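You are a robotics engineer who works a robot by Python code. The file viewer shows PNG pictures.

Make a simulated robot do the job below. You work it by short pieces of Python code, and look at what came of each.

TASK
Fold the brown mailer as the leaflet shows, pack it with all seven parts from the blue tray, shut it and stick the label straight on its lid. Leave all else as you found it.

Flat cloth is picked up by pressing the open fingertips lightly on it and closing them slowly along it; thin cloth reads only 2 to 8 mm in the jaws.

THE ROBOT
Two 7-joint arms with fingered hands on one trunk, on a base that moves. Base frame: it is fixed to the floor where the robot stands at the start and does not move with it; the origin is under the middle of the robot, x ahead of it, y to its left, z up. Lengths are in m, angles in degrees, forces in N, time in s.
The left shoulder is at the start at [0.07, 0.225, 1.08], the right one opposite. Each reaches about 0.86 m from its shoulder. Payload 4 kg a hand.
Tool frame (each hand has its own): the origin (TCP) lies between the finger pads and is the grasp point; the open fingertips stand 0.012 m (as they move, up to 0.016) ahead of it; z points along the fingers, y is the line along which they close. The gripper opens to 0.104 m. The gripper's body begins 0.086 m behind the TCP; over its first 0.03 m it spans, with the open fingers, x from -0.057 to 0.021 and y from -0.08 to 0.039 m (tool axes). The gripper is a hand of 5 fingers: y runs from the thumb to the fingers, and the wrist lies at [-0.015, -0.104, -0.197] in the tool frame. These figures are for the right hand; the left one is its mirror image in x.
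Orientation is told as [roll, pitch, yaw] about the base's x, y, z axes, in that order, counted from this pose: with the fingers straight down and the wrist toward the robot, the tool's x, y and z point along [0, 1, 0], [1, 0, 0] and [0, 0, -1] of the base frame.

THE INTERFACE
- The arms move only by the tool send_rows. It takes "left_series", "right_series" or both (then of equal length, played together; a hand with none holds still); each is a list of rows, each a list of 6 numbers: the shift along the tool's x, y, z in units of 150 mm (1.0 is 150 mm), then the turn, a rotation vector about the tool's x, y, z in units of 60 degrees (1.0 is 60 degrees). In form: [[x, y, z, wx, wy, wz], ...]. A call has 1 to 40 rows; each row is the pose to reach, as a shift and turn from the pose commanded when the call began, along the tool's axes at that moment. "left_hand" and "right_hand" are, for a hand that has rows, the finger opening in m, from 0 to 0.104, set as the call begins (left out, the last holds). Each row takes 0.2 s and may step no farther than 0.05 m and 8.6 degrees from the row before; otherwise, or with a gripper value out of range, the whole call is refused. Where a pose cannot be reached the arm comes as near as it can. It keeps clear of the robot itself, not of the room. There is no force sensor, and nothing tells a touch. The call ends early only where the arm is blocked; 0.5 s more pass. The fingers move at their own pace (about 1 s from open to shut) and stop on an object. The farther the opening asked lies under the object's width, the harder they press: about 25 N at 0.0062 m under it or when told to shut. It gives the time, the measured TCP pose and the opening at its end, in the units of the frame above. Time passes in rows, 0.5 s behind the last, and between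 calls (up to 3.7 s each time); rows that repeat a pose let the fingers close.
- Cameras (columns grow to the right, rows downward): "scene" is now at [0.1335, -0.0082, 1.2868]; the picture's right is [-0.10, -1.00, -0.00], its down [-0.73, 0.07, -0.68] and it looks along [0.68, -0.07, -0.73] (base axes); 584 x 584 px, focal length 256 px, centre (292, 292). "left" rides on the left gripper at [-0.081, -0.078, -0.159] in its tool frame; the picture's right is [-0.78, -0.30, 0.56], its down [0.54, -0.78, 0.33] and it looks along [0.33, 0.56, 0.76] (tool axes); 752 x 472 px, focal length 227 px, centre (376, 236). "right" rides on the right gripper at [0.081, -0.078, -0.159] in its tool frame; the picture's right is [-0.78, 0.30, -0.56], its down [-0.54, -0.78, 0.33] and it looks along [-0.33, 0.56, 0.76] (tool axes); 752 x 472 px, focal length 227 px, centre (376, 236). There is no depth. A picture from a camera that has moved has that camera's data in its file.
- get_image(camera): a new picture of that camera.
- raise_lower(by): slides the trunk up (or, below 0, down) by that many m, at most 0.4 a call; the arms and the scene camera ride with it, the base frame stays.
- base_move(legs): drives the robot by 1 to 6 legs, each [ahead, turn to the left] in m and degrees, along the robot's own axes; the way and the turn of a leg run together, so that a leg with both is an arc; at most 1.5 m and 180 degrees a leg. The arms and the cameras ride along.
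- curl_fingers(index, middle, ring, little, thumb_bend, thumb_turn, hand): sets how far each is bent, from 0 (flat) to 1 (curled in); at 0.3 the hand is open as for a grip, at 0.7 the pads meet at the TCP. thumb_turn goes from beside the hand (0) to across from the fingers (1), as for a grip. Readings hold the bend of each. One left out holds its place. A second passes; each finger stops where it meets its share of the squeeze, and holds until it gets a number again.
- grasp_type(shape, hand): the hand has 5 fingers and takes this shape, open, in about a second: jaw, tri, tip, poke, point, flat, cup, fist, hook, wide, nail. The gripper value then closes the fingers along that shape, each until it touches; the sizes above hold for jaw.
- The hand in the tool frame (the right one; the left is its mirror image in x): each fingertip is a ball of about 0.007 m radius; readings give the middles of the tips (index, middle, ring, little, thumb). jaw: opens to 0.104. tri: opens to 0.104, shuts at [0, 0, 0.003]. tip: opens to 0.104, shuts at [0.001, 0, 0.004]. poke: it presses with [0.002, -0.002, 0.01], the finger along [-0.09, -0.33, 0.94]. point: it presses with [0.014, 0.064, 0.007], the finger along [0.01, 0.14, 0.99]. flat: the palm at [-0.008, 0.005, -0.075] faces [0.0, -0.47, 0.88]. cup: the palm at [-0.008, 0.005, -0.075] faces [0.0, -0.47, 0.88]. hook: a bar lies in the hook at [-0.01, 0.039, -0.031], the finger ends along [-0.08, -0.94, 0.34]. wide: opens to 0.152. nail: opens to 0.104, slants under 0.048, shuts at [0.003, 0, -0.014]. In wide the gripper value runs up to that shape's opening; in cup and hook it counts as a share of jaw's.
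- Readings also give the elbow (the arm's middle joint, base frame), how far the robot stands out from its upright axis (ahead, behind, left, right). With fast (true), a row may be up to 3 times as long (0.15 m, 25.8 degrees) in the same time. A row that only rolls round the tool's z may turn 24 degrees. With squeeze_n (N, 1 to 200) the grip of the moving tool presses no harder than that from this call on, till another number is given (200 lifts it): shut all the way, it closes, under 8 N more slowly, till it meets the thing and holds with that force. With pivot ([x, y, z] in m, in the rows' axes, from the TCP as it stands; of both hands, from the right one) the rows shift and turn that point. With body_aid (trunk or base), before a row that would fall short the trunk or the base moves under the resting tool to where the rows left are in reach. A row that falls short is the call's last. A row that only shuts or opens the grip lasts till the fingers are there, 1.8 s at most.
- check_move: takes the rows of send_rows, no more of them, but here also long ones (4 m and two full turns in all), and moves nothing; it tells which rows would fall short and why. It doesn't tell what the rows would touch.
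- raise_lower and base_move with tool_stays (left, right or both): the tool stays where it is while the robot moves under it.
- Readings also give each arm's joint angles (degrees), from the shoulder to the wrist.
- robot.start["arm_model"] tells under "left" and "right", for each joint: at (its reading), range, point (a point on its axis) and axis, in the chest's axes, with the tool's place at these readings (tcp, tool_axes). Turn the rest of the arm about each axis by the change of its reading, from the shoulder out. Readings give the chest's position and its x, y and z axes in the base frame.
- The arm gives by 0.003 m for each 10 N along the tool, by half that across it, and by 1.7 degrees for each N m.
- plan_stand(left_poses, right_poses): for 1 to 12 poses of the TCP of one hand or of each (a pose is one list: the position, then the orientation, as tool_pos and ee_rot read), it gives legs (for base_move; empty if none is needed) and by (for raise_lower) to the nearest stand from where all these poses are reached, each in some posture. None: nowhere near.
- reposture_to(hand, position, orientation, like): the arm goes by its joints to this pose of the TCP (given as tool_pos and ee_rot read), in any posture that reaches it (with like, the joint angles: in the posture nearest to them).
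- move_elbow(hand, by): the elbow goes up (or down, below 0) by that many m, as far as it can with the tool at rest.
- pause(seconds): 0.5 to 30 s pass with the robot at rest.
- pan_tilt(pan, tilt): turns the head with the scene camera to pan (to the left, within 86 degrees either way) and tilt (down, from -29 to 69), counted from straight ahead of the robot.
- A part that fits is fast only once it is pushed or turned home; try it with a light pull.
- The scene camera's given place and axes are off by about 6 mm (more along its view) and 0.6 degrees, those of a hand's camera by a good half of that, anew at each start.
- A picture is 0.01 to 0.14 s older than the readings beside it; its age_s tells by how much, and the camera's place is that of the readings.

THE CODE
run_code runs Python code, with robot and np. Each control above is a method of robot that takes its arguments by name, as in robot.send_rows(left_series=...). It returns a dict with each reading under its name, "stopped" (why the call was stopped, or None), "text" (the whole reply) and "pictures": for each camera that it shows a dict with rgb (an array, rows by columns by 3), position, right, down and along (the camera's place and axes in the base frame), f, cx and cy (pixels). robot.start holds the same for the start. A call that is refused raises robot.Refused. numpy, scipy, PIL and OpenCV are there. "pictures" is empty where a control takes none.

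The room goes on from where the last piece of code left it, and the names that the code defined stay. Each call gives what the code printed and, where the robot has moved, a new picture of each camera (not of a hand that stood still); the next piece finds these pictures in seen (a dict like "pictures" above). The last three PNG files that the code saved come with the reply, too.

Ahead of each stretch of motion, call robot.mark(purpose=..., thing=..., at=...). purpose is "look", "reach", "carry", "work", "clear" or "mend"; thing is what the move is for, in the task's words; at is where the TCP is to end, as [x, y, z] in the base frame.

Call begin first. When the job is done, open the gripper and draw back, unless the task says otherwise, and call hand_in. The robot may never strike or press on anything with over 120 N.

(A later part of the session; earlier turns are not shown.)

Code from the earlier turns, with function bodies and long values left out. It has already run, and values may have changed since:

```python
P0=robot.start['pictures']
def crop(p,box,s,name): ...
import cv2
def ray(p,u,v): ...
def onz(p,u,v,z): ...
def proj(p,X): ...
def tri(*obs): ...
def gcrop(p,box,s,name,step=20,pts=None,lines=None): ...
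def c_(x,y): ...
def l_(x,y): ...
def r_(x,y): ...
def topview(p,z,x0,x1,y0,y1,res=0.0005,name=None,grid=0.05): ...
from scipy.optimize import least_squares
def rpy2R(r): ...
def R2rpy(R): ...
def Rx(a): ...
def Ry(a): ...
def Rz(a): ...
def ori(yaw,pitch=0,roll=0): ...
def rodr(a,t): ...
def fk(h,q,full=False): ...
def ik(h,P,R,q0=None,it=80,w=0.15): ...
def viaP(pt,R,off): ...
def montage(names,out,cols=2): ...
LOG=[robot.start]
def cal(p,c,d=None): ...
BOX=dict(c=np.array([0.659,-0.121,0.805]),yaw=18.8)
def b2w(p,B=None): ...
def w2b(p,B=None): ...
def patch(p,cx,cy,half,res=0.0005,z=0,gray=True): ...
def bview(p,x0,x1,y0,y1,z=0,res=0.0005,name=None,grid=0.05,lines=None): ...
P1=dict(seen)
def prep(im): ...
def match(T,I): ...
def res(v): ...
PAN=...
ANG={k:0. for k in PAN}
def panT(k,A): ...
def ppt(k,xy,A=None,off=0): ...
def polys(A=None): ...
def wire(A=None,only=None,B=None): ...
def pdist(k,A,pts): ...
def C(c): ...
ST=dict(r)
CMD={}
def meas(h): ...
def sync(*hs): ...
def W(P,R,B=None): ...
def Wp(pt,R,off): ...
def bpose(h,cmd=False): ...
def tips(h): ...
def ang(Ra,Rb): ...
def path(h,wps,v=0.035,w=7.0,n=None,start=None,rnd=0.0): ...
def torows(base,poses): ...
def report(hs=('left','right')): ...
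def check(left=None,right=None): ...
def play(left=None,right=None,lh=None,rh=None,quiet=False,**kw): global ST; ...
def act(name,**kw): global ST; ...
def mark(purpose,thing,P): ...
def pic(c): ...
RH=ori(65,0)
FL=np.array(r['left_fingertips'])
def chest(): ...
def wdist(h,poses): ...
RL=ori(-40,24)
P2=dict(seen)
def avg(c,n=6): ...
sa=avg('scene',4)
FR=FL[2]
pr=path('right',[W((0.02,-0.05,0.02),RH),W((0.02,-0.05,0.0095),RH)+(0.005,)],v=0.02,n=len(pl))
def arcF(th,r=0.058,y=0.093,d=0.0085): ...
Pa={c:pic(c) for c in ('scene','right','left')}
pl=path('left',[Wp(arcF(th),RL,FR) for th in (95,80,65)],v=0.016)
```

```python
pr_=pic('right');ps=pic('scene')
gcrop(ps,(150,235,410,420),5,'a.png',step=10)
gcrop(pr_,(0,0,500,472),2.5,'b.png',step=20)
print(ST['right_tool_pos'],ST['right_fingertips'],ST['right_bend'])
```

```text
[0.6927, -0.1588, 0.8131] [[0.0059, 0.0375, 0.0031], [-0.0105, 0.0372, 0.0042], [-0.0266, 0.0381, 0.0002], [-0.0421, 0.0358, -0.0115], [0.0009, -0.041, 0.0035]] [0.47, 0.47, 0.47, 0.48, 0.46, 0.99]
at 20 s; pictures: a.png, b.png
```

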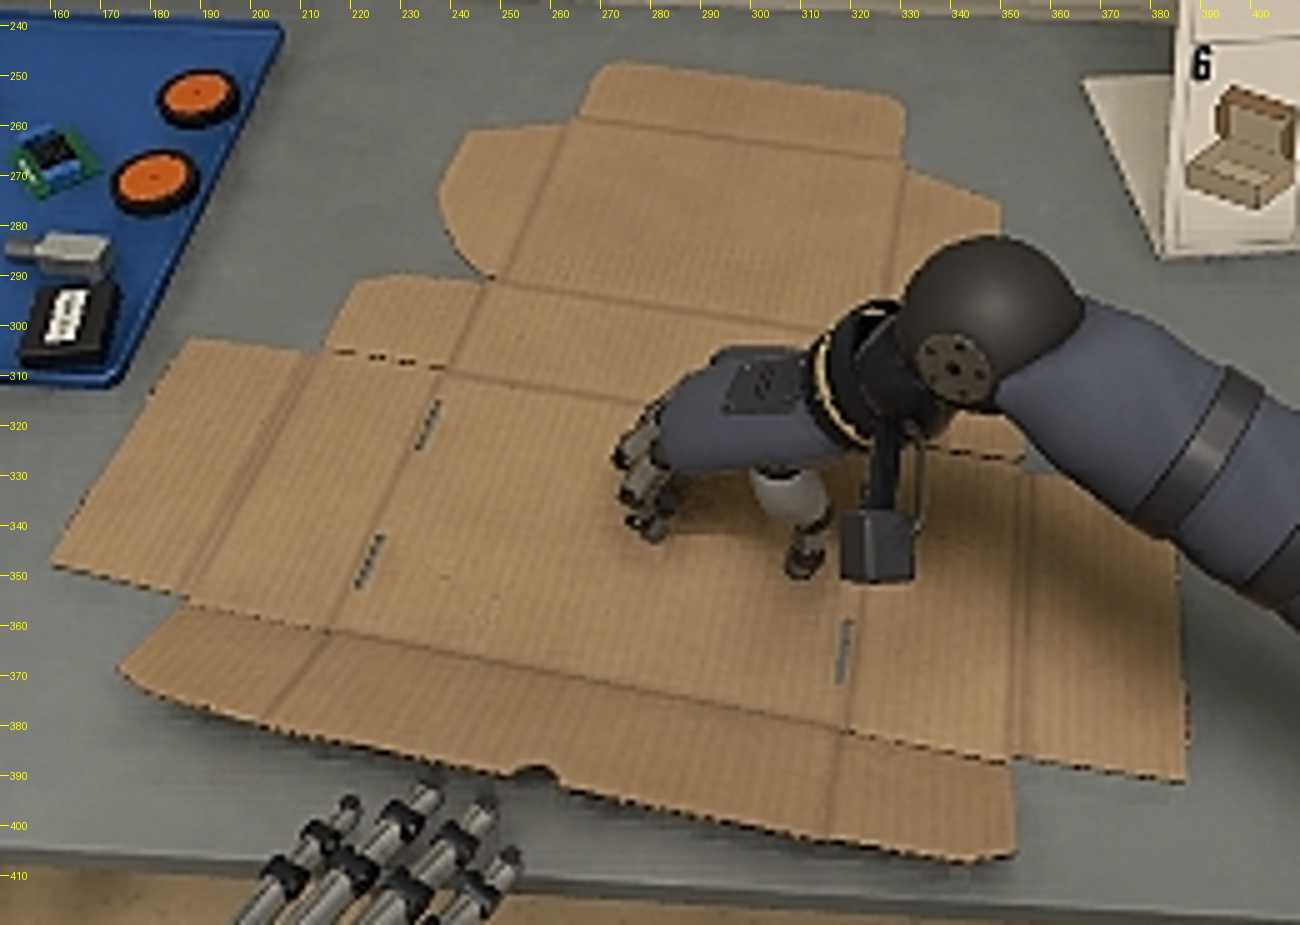

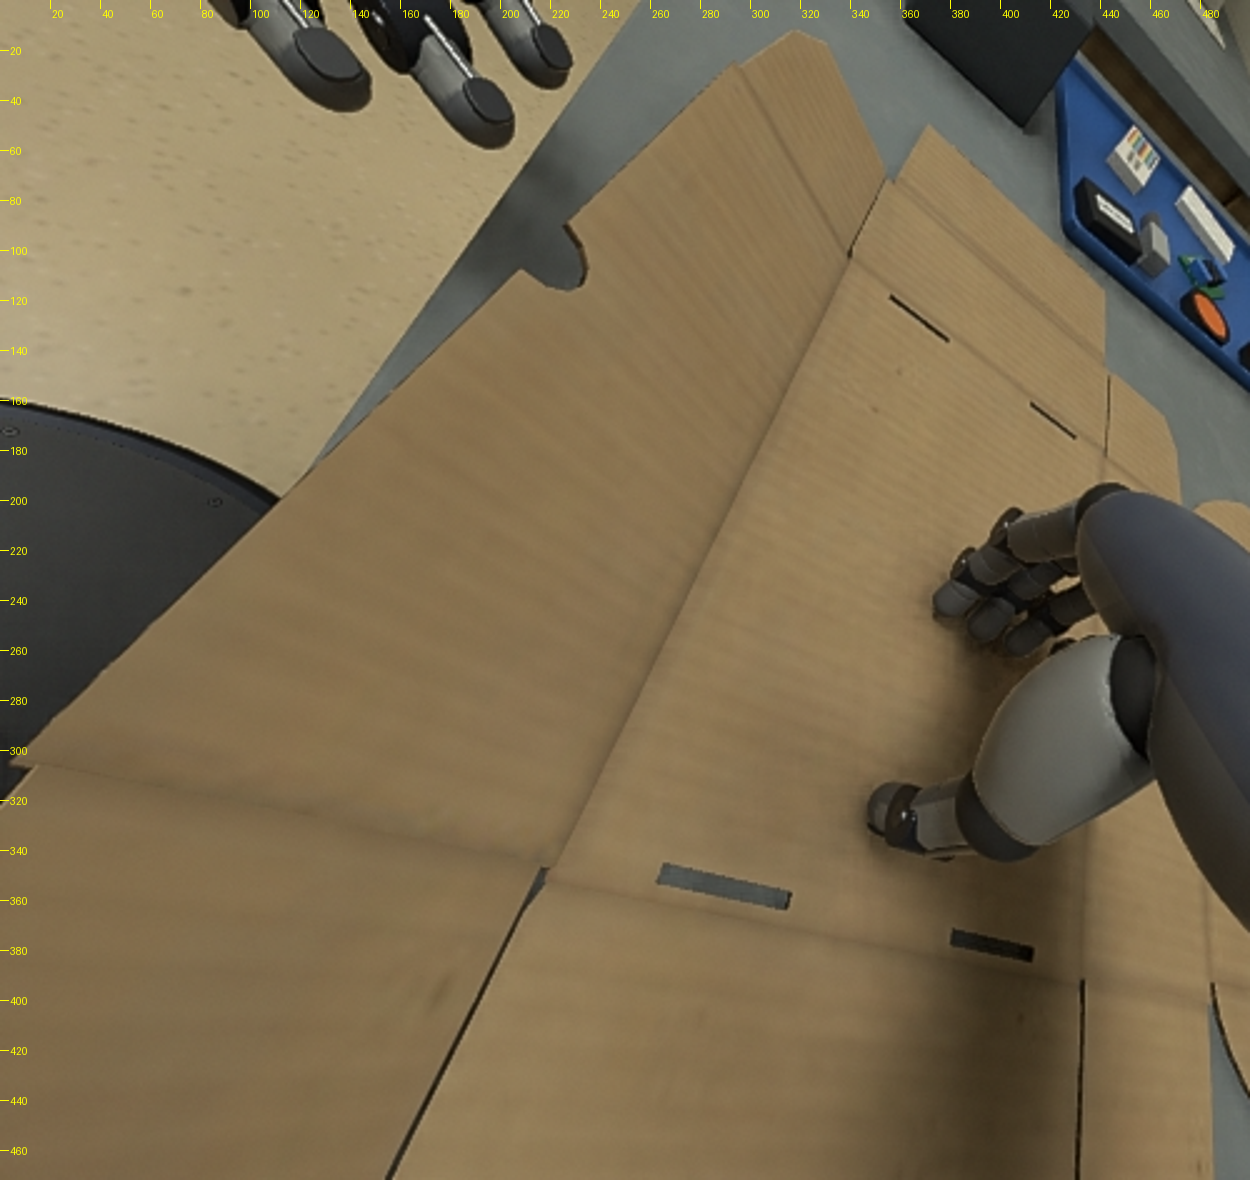

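```python
def fit(obs,free=(),pose=True,apply=True,tie=None):
    # obs: (camera,u,v,panel,(x,y))
    def unpack(v):
        B=dict(c=BOX['c']+np.array([v[0],v[1],0])*pose,yaw=BOX['yaw']+v[2]*100*pose)
        A={**ANG,**{k:v[3+i]*100 for i,k in enumerate(free)}}
        for a,b in (tie or {}).items():A[a]=A[b]
        return B,A
    def res(v):
        B,A=unpack(v)
        return np.r_[np.concatenate([proj(p,b2w(ppt(k,xy,A),B))-[u,w] for p,u,w,k,xy in obs]),v[:3]*0.1]
    s=least_squares(res,np.r_[0,0,0,[ANG[k]/100 for k in free]],loss='soft_l1')
    B,A=unpack(s.x)
    print('c',B['c'],'yaw %.1f'%B['yaw'],{k:round(float(A[k]),1) for k in free},'res',np.round(s.fun[:-3],1))
    if apply:BOX.update(B);ANG.update(A)
def px(p,box,s): return lambda x,y,k,xy:(p,box[0]+x/s,box[1]+y/s,k,xy)
BOX['c'][2]=0.8003
BOX0=dict(BOX)
a=px(ps,(150,235),5);b=px(pr_,(0,0),2.5)
ANG['front']=35
SLF,SLB,SRF,SRB=(-.046,.127),(.046,.127),(-.046,-.127),(.046,-.127)
fit([a(370,562,'floor',SLF),a(428,424,'floor',SLB),a(844,652,'floor',SRF),b(724,886,'floor',SRF),b(992,945,'floor',SRB),b(920,318,'floor',SLF),b(1053,420,'floor',SLB),
     a(52,566,'innerL',(-.079,.293)),a(1186,781,'innerR',(-.079,-.293)),b(10,763,'front',(-.163,-.13)),b(733,63,'front',(-.163,.13)),a(828,840,'front',(-.163,-.13)),a(258,722,'front',(-.163,.13))],['front'])
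gcrop(ps,(150,235,410,420),5,'a.png',step=10,lines=wire())
print(tips('right'),tips('left'))
EDGE=[b2w([-0.100,0.29,0],dict(c=np.array([0.659,-0.121,0.8]),yaw=18.8)),b2w([-0.194,-0.33,0],dict(c=np.array([0.659,-0.121,0.8]),yaw=18.8))]
print(w2b(EDGE))
```

```text
c [ 0.6942 -0.1032  0.8003] yaw 1.7 {'front': 28.4} res [-0.3  0.4 -0.   0.7 -0.5 -0.1 -0.4  1.6 -0.2  1.2 -1.  -0.  -0.2  0.2 -0.2 -0.7 -1.1 -0.4  0.5 -0.3 -0.3 -0.5 -0.9 -0.   0.2  0.4]
[[-0.0038 -0.0175  0.01  ]
 [ 0.0124 -0.0201  0.009 ]
 [ 0.0285 -0.0215  0.0131]
 [ 0.0434 -0.026   0.0248]
 [-0.0098 -0.0959  0.0089]] [[-0.196  -0.0035  0.0498]
 [-0.1757  0.0138  0.0498]
 [-0.1758  0.0371  0.0553]
 [-0.1909  0.0686  0.0567]
 [-0.2477 -0.0116  0.0585]]
[[-0.2164  0.2312 -0.0003]
 [-0.1243 -0.3891 -0.0003]]
at 20 s; pictures: a.png
```

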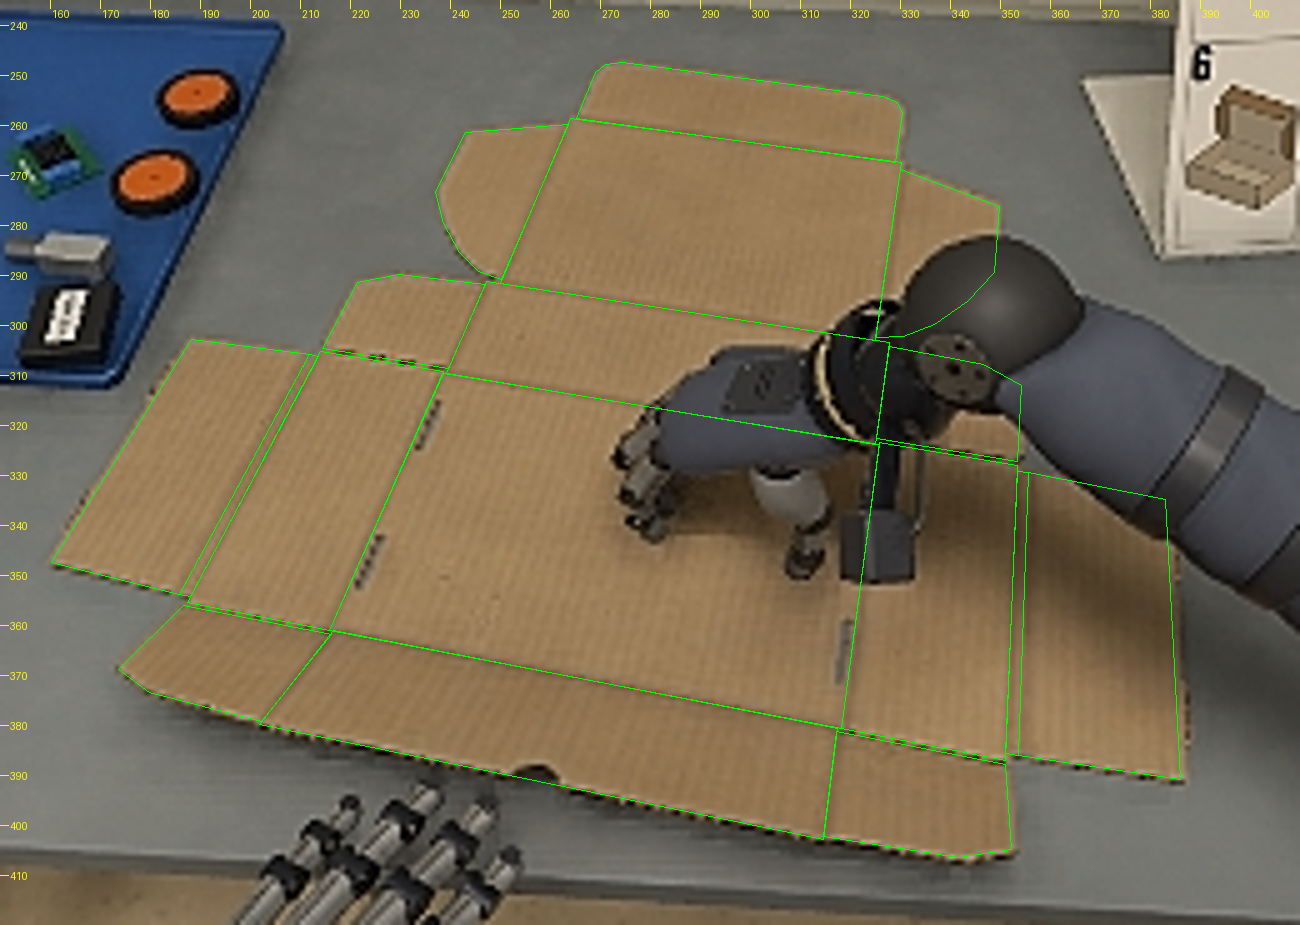

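```python
RL=ori(-20,22);FM=(FL[1]+FL[2])/2
print((FL-FM)@RL.T)
def arcF(th,r=0.055,y=-0.048,d=0.0085): return ppt('front',(-0.0865-r,y),{'front':th},-d)
pl=path('left',[Wp((-0.185,-0.04,0.022),RL,FM),Wp((-0.15,-0.048,0.017),RL,FM)],v=0.025,rnd=0.7)
pl+=path('left',[Wp(arcF(th),RL,FM) for th in range(28,79,10)],v=0.012,start=pl[-1])
pr=path('right',[(CMD['right'][0]-[0,0,0.004],CMD['right'][1])],n=2)
print(wdist('left',pl));check(pl,pr)
mark("mend","front wall of the mailer",pl[-1][0])
play(pl,pr)
print(tips('left'),tips('right'))
gcrop(pic('right'),(0,0,470,472),2,'a.png',lines=wire({'front':78}))
```

```text
[[-0.018  -0.0283 -0.0014]
 [ 0.0005 -0.0116 -0.0008]
 [-0.0005  0.0116  0.0008]
 [-0.0167  0.0409  0.0028]
 [-0.073  -0.0472  0.0062]]
[0.2835 0.2887 0.2958 0.3045 0.3144 0.3151 0.3073 0.3018 0.2989 0.2989]
CHECK every row is in reach
left fingertips at the last pose, as now bent (base frame): [[0.573, -0.185, 0.854], [0.59, -0.166, 0.853], [0.589, -0.143, 0.858], [0.572, -0.114, 0.861], [0.521, -0.197, 0.864]]
right fingertips at the last pose, as now bent (base frame): [[0.692, -0.123, 0.803], [0.709, -0.125, 0.803], [0.725, -0.126, 0.807], [0.739, -0.129, 0.818], [0.688, -0.201, 0.804]]
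t 22.4 rows 10
left box [-0.1977 -0.0405 -0.0031] err mm [-4.2 -1.5 -2. ] deg 0.5 gap 0.0 q [-30.5, 12.5, -28.8, 131.8, 4.3, -41.5, -10.4]
right box [-0.0003 -0.0573  0.0142] err mm [ 2.1 -0.4  8. ] deg 0.7 gap 0.059 q [36.1, 30.8, -51.1, 99.9, 57.1, -63.7, -17.7]
[[-0.1278 -0.0796  0.0503]
 [-0.1101 -0.0625  0.0469]
 [-0.1113 -0.0386  0.0511]
 [-0.126  -0.0075  0.058 ]
 [-0.1787 -0.0904  0.0611]] [[-0.001  -0.0193  0.0112]
 [ 0.0155 -0.0219  0.0107]
 [ 0.0313 -0.0232  0.0145]
 [ 0.0464 -0.0266  0.0263]
 [-0.003  -0.0935  0.0114]]
at 23 s; pictures: scene, left, a.png
```

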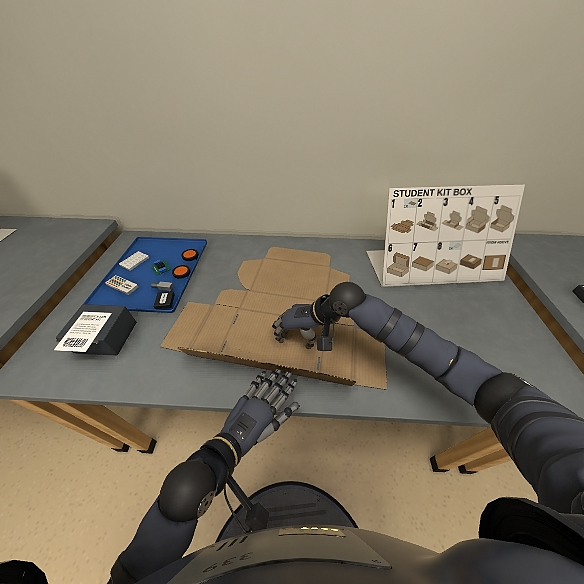

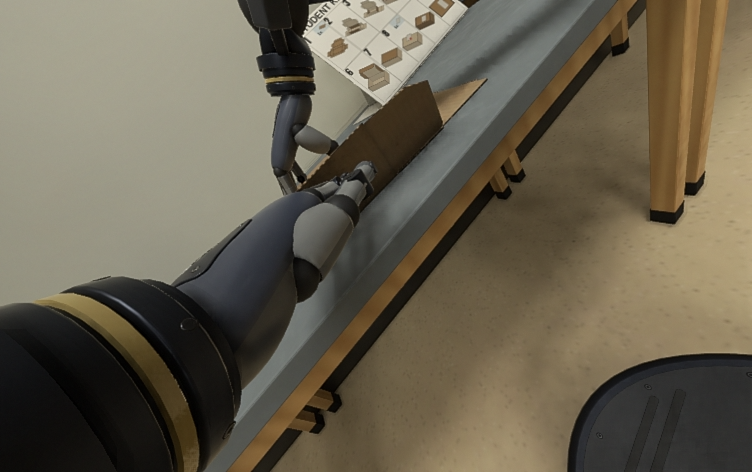

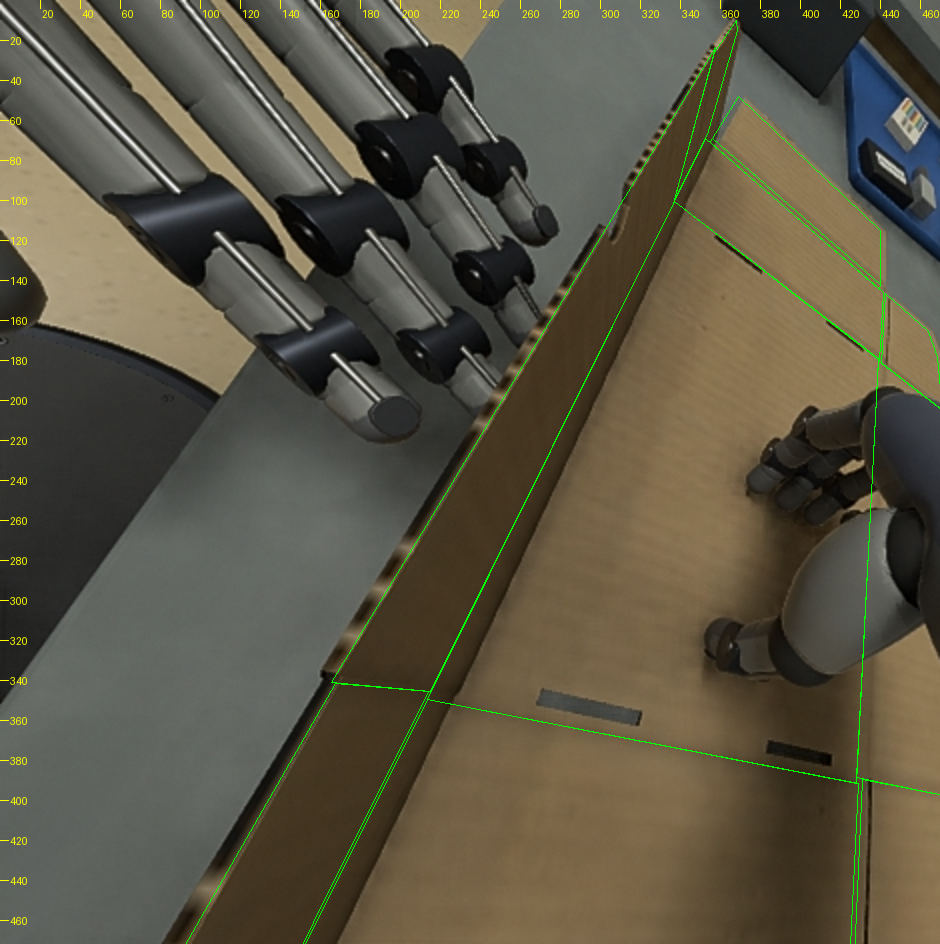

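```python
BOX['c']=b2w([0.003,0,0])
pl=path('left',[Wp(arcF(th,r=0.059),RL,FM) for th in (88,98,108,116,123)],v=0.012)
mark("work","front wall of the mailer",pl[-1][0])
play(pl)
print(tips('left'),tips('right'))
Pa={c:pic(c) for c in ('scene','right','left')}
gcrop(Pa['right'],(0,0,470,472),2,'a.png',lines=wire({'front':120}))
pl=path('left',[Wp(arcF(th,r=0.059),RL,FM) for th in (105,90,70)],v=0.018)
mark("clear","front wall of the mailer",pl[-1][0])
play(pl)
pr_=pic('right');gcrop(pr_,(0,0,470,472),2,'b.png',lines=wire({'front':90}))
```

```text
t 24.4 rows 5
left box [-0.1515 -0.0403  0.0031] err mm [-2.7 -1.3  2.1] deg 0.4 gap 0.0 q [-20.2, 11.6, -30.7, 127.4, 4.7, -45.1, -6.4]
[[-0.0817 -0.0791  0.0592]
 [-0.0612 -0.0623  0.066 ]
 [-0.0664 -0.0382  0.0559]
 [-0.0806 -0.0072  0.0651]
 [-0.1334 -0.09    0.0677]] [[-0.0029 -0.0185  0.0117]
 [ 0.0141 -0.0215  0.011 ]
 [ 0.0294 -0.0223  0.015 ]
 [ 0.0444 -0.0239  0.0266]
 [-0.0072 -0.0933  0.0115]]
t 25.8 rows 4
left box [-0.2027 -0.0381  0.    ] err mm [-0.7  0.9  0.6] deg 0.1 gap 0.0 q [-30.2, 15.1, -30.3, 132.6, 1.7, -40.6, -5.9]
at 26 s; pictures: scene, left, a.png, b.png
```

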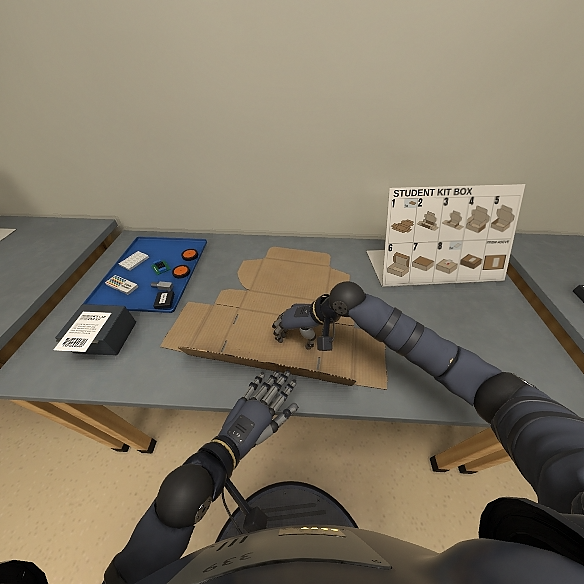

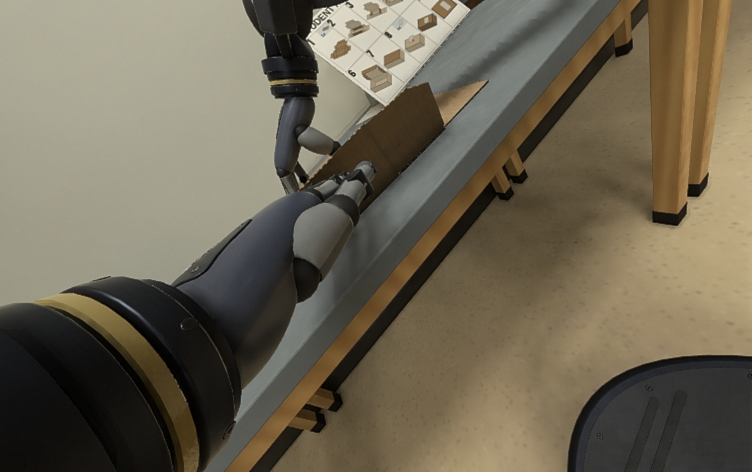

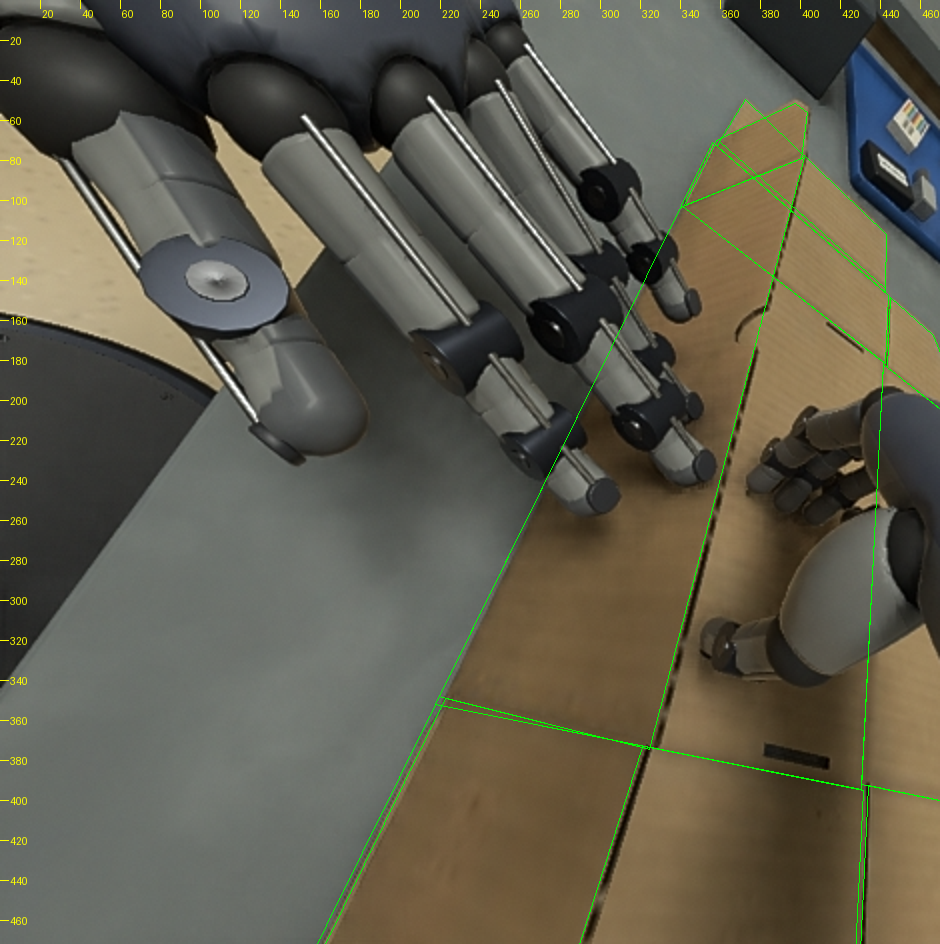

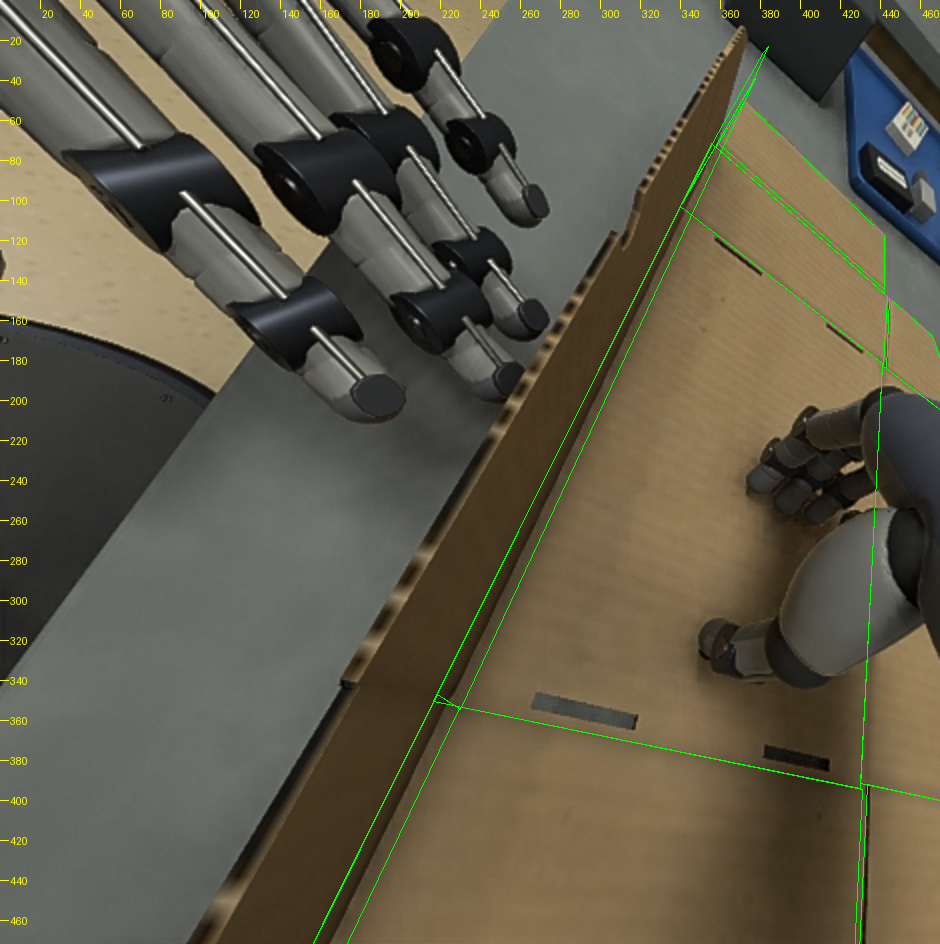

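```python
b=px(pr_,(0,0),2);ANG['front']=78
fit([b(584,710,'floor',SRF),b(796,758,'floor',SRB),b(738,256,'floor',SLF),b(844,337,'floor',SLB),b(349,685,'front',(-.163,-.13)),b(712,62,'front',(-.163,.13)),b(613,233,'front',(-.163,-.011))],['front'])
RL2=ori(-20,14)
pl=path('left',[Wp(arcF(th,r=0.059),RL if th<100 else RL2,FM) for th in (82,96,110,120,130,138)],v=0.015)
mark("work","front wall of the mailer",pl[-1][0])
play(pl)
print(tips('left'),tips('right'))
Pa={c:pic(c) for c in ('scene','right','left')}
gcrop(Pa['right'],(0,0,470,472),2,'a.png',lines=wire({'front':136}))
pl=path('left',[Wp(arcF(th,r=0.062),RL2,FM) for th in (120,100,78)],v=0.02)
mark("clear","front wall of the mailer",pl[-1][0])
play(pl)
pr_=pic('right');gcrop(pr_,(0,0,470,472),2,'b.png',lines=wire({'front':90}))
```

```text
c [ 0.6988 -0.1023  0.8003] yaw 2.1 {'front': 76.3} res [ 0.4  1.2  0.5 -0.  -0.6 -0.5 -0.1  0.1 -0.4 -0.1  4.6 -5.1  0.8 -0.2]
t 27.3 rows 5
left box [-0.1447 -0.0389  0.007 ] err mm [-2.7 -2.2  1.9] deg 0.7 gap 0.0 q [-11.2, 12.7, -35.3, 127.7, 1.9, -59.7, 2.1]
[[-0.0687 -0.0795  0.0518]
 [-0.0496 -0.0645  0.0522]
 [-0.0527 -0.0396  0.0506]
 [-0.0666 -0.0083  0.0611]
 [-0.1188 -0.0914  0.0666]] [[-0.0049 -0.0192  0.0118]
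 [ 0.012  -0.0223  0.0111]
 [ 0.0273 -0.0232  0.0151]
 [ 0.0427 -0.0274  0.0266]
 [-0.0099 -0.0941  0.0112]]
t 28.8 rows 4
left box [-0.2029 -0.0365  0.018 ] err mm [-1.5  0.2 -0.2] deg 0.3 gap 0.0 q [-20.9, 16.6, -36.3, 136.9, -2.7, -59.4, 3.3]
at 29 s; pictures: scene, left, a.png, b.png
```

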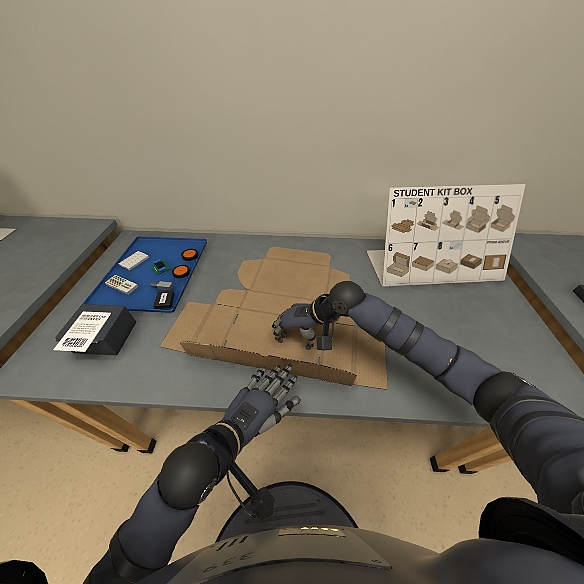

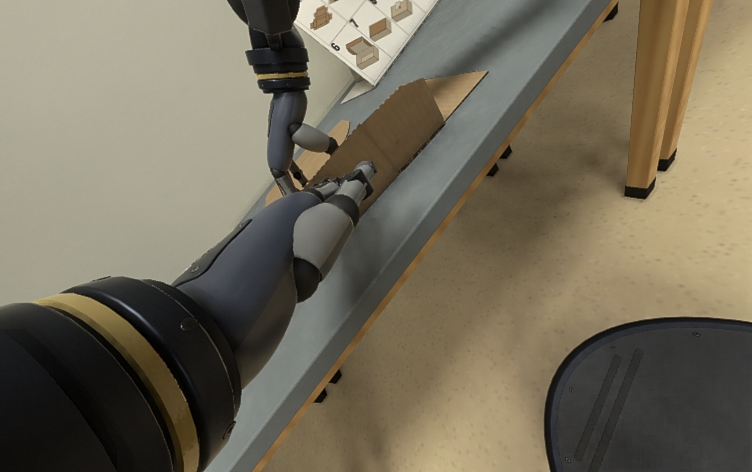

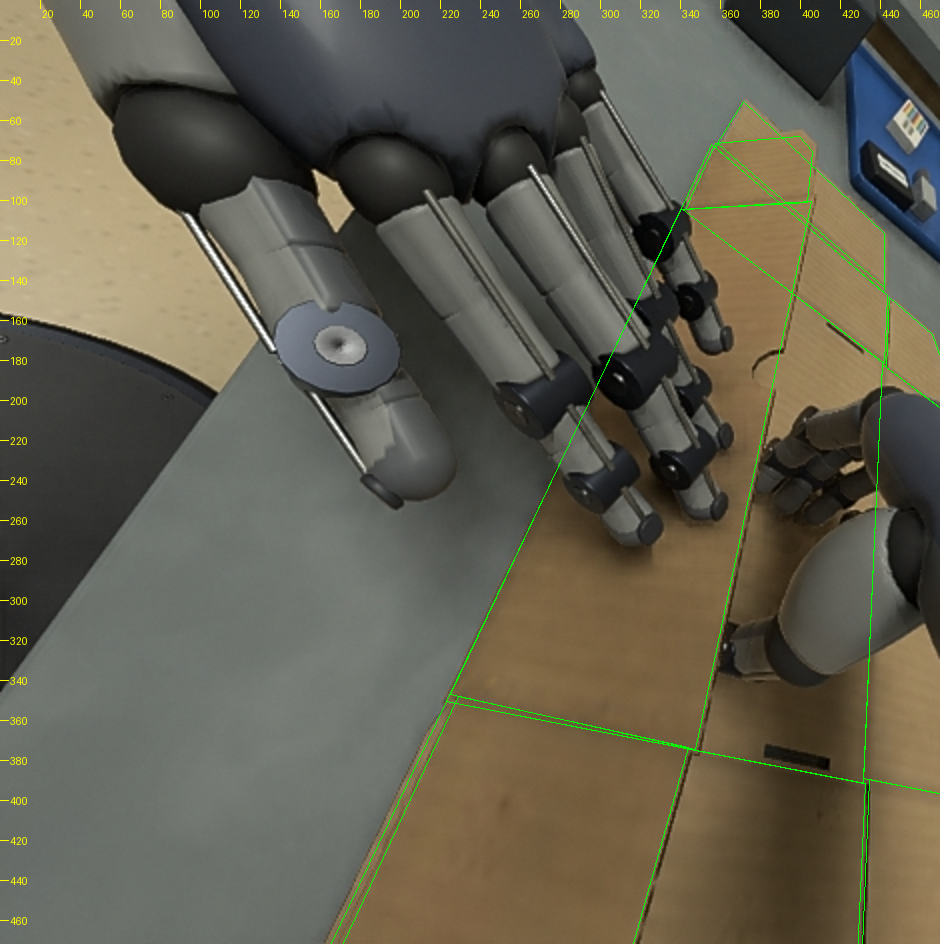

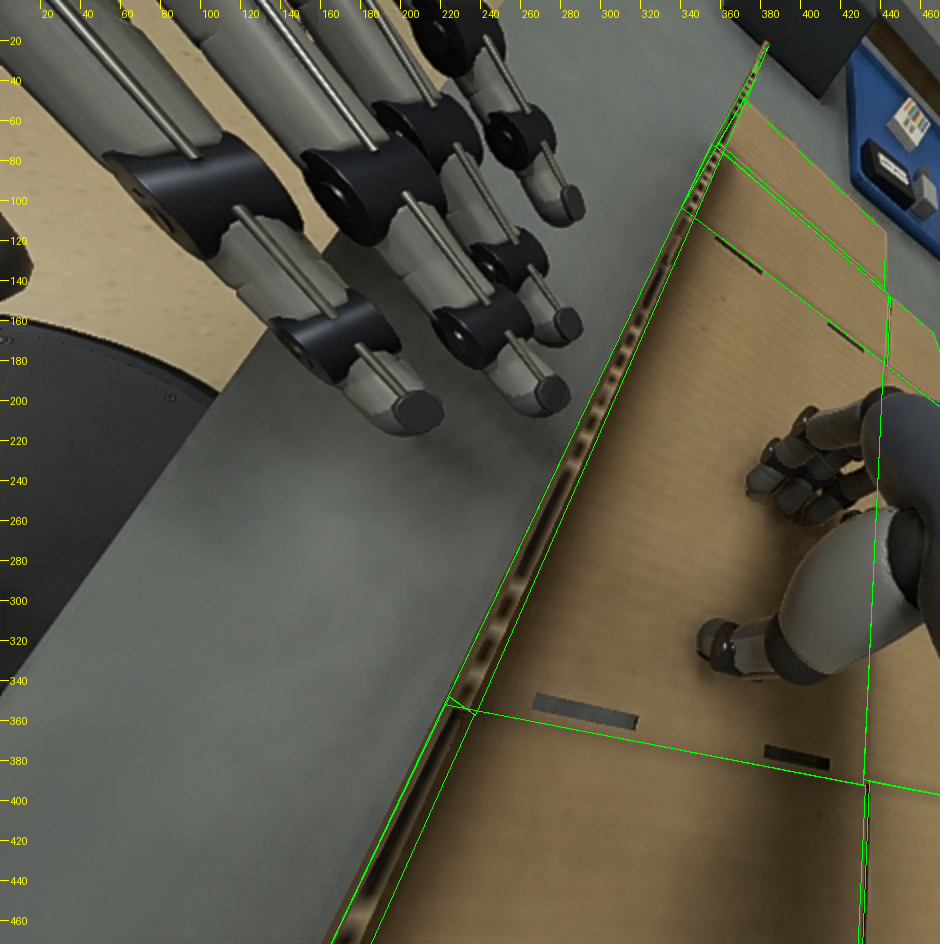

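```python
ANG['front']=88.5
# table edge from top views
def edgepts(p,ys,z=0.8003):
    out=[]
    for y in ys:
        x0=0.471+(0.121-y)*0.18;xs=np.arange(x0-0.02,x0+0.02,0.0003)
        uv=proj(p,np.c_[xs,np.full_like(xs,y),np.full_like(xs,z)]).astype(np.float32)-0.5
        v=cv2.remap(p['rgb'].astype(np.float32),uv[None,:,0],uv[None,:,1],cv2.INTER_LINEAR)[0]
        g=np.linalg.norm(np.gradient(cv2.GaussianBlur(v,(1,9),2),axis=0),axis=1);out.append((xs[g.argmax()],y))
    return np.array(out)
E=np.vstack([edgepts(cal(P0['left'],'left'),np.arange(0.08,0.3,0.03)),edgepts(cal(P1['right'],'right'),np.arange(-0.5,-0.37,0.03))])
k=np.polyfit(E[:,1],E[:,0],1);print(k,np.degrees(np.arctan(-k[0])),np.round((np.polyval(k,E[:,1])-E[:,0])*1000,1))
TE=k
s2=cal(P2['scene'],'scene')
for n,uv in dict(leafL=(383.3,286),leafR=(505,280),foot=(367,250),disp1=(117.5,355),disp2=(136,322)).items():print(n,onz(s2,*uv,0.8003))
# right hand links from the side picture
l2=cal(P2['left'],'left');rr=[x for x in LOG if abs(x['time_s']-14.2)<0.3][0]
Ph=np.array(rr['right_tool_pos']);Rh=rpy2R(rr['right_ee_rot'])
for n,(x,y,x0) in dict(itip=(425,1000,.006),idip=(372,965,.007),ipip=(290,897,.009),imcp=(200,705,.01),mpip=(265,925,-.011),ttip=(618,800,0),tip=(587,710,0),tmcp=(490,590,0),tcmc=(310,465,0.005),web=(312,570,0.01),palm=(290,660,0.01),back1=(158,630,0),back2=(205,320,-.01),heel=(372,380,-.005),thenar=(410,615,0),thenar2=(420,510,0),ringc=(255,195,-.015),ringL=(135,200,-.015),ringR=(385,190,-.015),topL=(100,80,-.015)).items():
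    o,d=ray(l2,270+x/7-10,y/7);o=Rh.T@(o-Ph);d=Rh.T@d;print(n,o+d*(x0-o[0])/d[0])
```

```text
[-0.1776  0.4902] 10.068821970695609 [-2.5 -2.5 -2.7 -2.6 -2.5 -2.5 -2.7 14.2 -1.2 -1.5 -1.4 -1.3  9.2]
leafL [ 0.9823 -0.3964  0.8003]
leafR [ 1.1076 -0.8001  0.8003]
foot [ 1.1659 -0.338   0.8003]
disp1 [0.5618 0.2833 0.8003]
disp2 [0.6662 0.3032 0.8003]
itip [0.006  0.0375 0.0036]
idip [ 0.007   0.0415 -0.0118]
ipip [ 0.009   0.045  -0.0368]
imcp [ 0.01    0.0286 -0.0795]
mpip [-0.011   0.0558 -0.0369]
ttip [ 0.     -0.038   0.0033]
tip [ 0.     -0.0463 -0.0174]
tmcp [ 0.     -0.0457 -0.0523]
tcmc [ 0.005  -0.0297 -0.0967]
web [ 0.01   -0.0135 -0.0816]
palm [ 0.01    0.0047 -0.0723]
back1 [ 0.      0.0238 -0.0974]
back2 [-0.01   -0.0338 -0.133 ]
heel [-0.005  -0.0553 -0.1006]
thenar [ 0.     -0.0261 -0.0612]
thenar2 [ 0.     -0.0443 -0.0749]
ringc [-0.015  -0.0617 -0.1426]
ringL [-0.015  -0.0392 -0.1582]
ringR [-0.015  -0.0867 -0.1253]
topL [-0.015  -0.0498 -0.1764]
at 29 s; pictures: none, as the robot has not moved
```

```python
TE=np.array([-0.1756,0.4923])
MCP=np.array([[0.010,0.027,-0.078],[-0.011,0.030,-0.076],[-0.029,0.026,-0.078],[-0.046,0.018,-0.082]])
LEN=[0.087,0.094,0.089,0.075]
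def spheres(h,tp=None):
    s=np.array([-1,1,1.]) if h=='left' else np.ones(3)
    tp=np.array(ST[h+'_fingertips'] if tp is None else tp)*s
    Cs=[];Rs=[];Ns=[]
    def cap(a,b,ra,rb,n,k=5):
        for t in np.linspace(0,1,k):Cs.append(np.array(a)*(1-t)+np.array(b)*t);Rs.append(ra*(1-t)+rb*t);Ns.append(n)
    for i,n in enumerate(('index','middle','ring','little')):
        d=tp[i]-MCP[i];l=np.linalg.norm(d);nn=np.array([0,d[2],-d[1]])/max(l,1e-6)
        bul=np.sqrt(max(0,LEN[i]**2-l*l))*0.42
        pip=MCP[i]+d*0.5+nn*bul;dip=MCP[i]+d*0.82+nn*bul*0.55
        cap(MCP[i],pip,0.011,0.009,n);cap(pip,dip,0.009,0.008,n,4);cap(dip,(dip+tp[i])/2,0.008,0.007,n,2);cap(tp[i],tp[i],.007,.007,n+'_tip',1)
        cap([-0.015+(MCP[i][0]+0.018)*0.5,-0.04,-0.115],MCP[i],0.02,0.013,'palm',7)
    cm=np.array([0.005,-0.028,-0.095]);d=tp[4]-cm;l=np.linalg.norm(d);nn=np.array([0,-d[2],d[1]])/l;bul=np.sqrt(max(0,0.104**2-l*l))*0.42
    m1=cm+d*0.43+nn*bul;m2=cm+d*0.78+nn*bul*0.7
    cap(cm,(cm+m1)/2,0.016,0.017,'thumb',3);cap((cm+m1)/2,m1,0.017,0.01,'thumb',3);cap(m1,m2,0.01,0.009,'thumb');cap(m2,(m2+tp[4])/2,0.009,0.008,'thumb',2);cap(tp[4],tp[4],.0075,.0075,'thumb_tip',1)
    cap([-0.015,-0.055,-0.133],[-0.015,-0.104,-0.197],0.031,0.047,'wrist')
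    cap([0.087,-0.087,-0.171],[0.087,-0.087,-0.171],0.026,0.026,'camera',1);cap([0.015,-0.08,-0.168],[0.08,-0.087,-0.175],0.012,0.012,'camera')
    return np.array(Cs)*s,np.array(Rs),np.array(Ns)
def clear(h,pose,A=None,tp=None,thr=0.01,B=None,skip=()):
    B=B or BOX;A={**ANG,**(A or {})};c,rad,nm=spheres(h,tp)
    Wd=c@pose[1].T+pose[0];q=w2b(Wd,B);out={}
    for k in PAN:
        if k in skip:continue
        d=pdist(k,A,q)-rad
        for n in set(nm[d<thr]):out[k+':'+n]=round(float(d[nm==n].min()*1000))
    d=np.hypot(np.maximum(0,np.polyval(TE,Wd[:,1])-Wd[:,0]),np.maximum(0,Wd[:,2]-0.8003))-rad
    for n in set(nm[d<thr]):out['table:'+n]=round(float(d[nm==n].min()*1000))
    return dict(sorted(out.items(),key=lambda x:x[1]))
def hh(pl_,pr_,tl=None,tr=None):
    a,ra,na=spheres('left',tl);b,rb,nb=spheres('right',tr)
    a=a@pl_[1].T+pl_[0];b=b@pr_[1].T+pr_[0];D=np.linalg.norm(a[:,None]-b[None],axis=2)-ra[:,None]-rb[None]
    i,j=np.unravel_index(D.argmin(),D.shape);return round(float(D[i,j]*1000)),str(na[i]),str(nb[j])
def sweep(left=None,right=None,A=None,tl=None,tr=None,thr=0.008,skip=()):
    n=max(len(x) for x in (left,right) if x)
    for i in range(n):
        a=left[min(i,len(left)-1)] if left else CMD['left'];b=right[min(i,len(right)-1)] if right else CMD['right']
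        Ai=A[min(i,len(A)-1)] if isinstance(A,list) else A
        cl=clear('left',a,Ai,tl,thr,skip=skip) if left else {};cr=clear('right',b,Ai,tr,thr,skip=skip) if right else {};x=hh(a,b,tl,tr)
        if cl or cr or x[0]<25:print(i,'L',cl,'R',cr,x if x[0]<25 else '')
Pr0,Rr0=bpose('right',True);Pl0,Rl0=bpose('left',True)
pr=path('right',[W(Pr0+[0,-0.01,0.06],Rr0),W((0.03,-0.34,0.13),ori(95,5))],rnd=1)
pl=path('left',[W(Pl0+[-0.01,0,0.09],Rl0),W((-0.15,-0.04,0.125),ori(-8,5)),W((-0.0865,-0.05,0.125),ori(0,0))],rnd=1,n=len(pr))
sweep(pl,pr);print(wdist('left',pl));check(pl,pr)
```

```text
[0.2549 0.2366 0.2215 0.2152 0.2205 0.2369 0.2595 0.2835 0.3096 0.3372]
CHECK left hand would fall short: row 3, 4, 5, 6 (row 3: joint 4 at its end (1 is at the shoulder); short by 0.023 m and 0.0 degrees; another posture of the arm reaches the last pose; with body_aid the robot looks for a place from which the rows are in reach)
left fingertips at the last pose, as now bent (base frame): [[0.707, -0.163, 0.946], [0.721, -0.141, 0.946], [0.707, -0.12, 0.945], [0.686, -0.098, 0.961], [0.671, -0.194, 0.972]]
right fingertips at the last pose, as now bent (base frame): [[0.731, -0.405, 0.93], [0.748, -0.403, 0.93], [0.763, -0.4, 0.934], [0.779, -0.4, 0.945], [0.746, -0.479, 0.924]]
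at 29 s; pictures: scene
```

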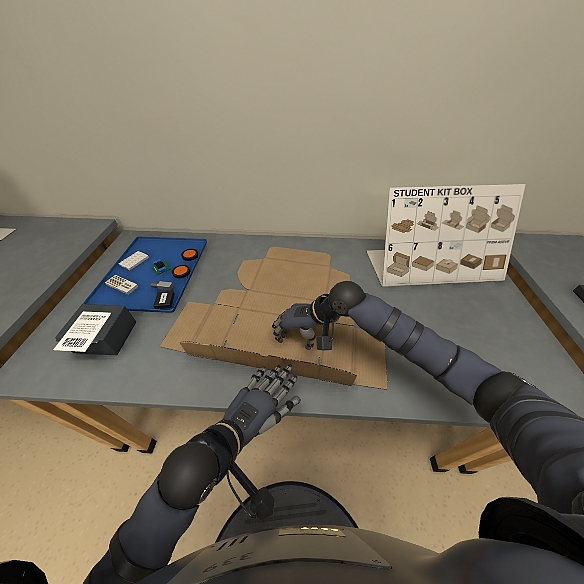

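```python
pl=path('left',[W((-0.205,-0.06,0.08),ori(-2,12)),W((-0.14,-0.055,0.10),ori(0,4)),W((-0.0865,-0.05,0.105),ori(0,0))],rnd=1,n=len(pr))
sweep(pl,pr);d=wdist('left',pl);print(d)
assert d.min()>0.243
mark("reach","front wall of the mailer",pl[-1][0])
play(pl,pr)
act('grasp_type',shape='jaw',hand='left')
print(ST['left_fingertips'],ST['left_elbow'])
gcrop(pic('left'),(250,0,752,472),2,'a.png',lines=wire())
```

```text
0 L {'front:middle_tip': 6} R {} 
[0.2638 0.2557 0.2508 0.2519 0.2566 0.2672 0.2838 0.3022 0.3215 0.3423]
t 31.2 rows 10
left box [-0.2039 -0.0489  0.0538] err mm [-117.4    1.1  -51.2] deg 15.9 gap 0.0 q [13.0, 29.6, -72.5, 141.0, -17.3, -83.9, 50.8]
right box [-0.0024 -0.1081  0.0772] err mm [-32.4 231.9 -52.8] deg 12.3 gap 0.061 q [38.2, 39.8, -45.4, 108.6, 67.3, -69.6, -19.2]
[[-0.0069, 0.0603, 0.0022], [0.0111, 0.0629, 0.0038], [0.028, 0.0635, 0.0006], [0.0442, 0.0593, -0.0214], [-0.0073, -0.0547, 0.003]] [0.2276, 0.1297, 0.9108]
at 32 s; pictures: scene, right, left, a.png
```

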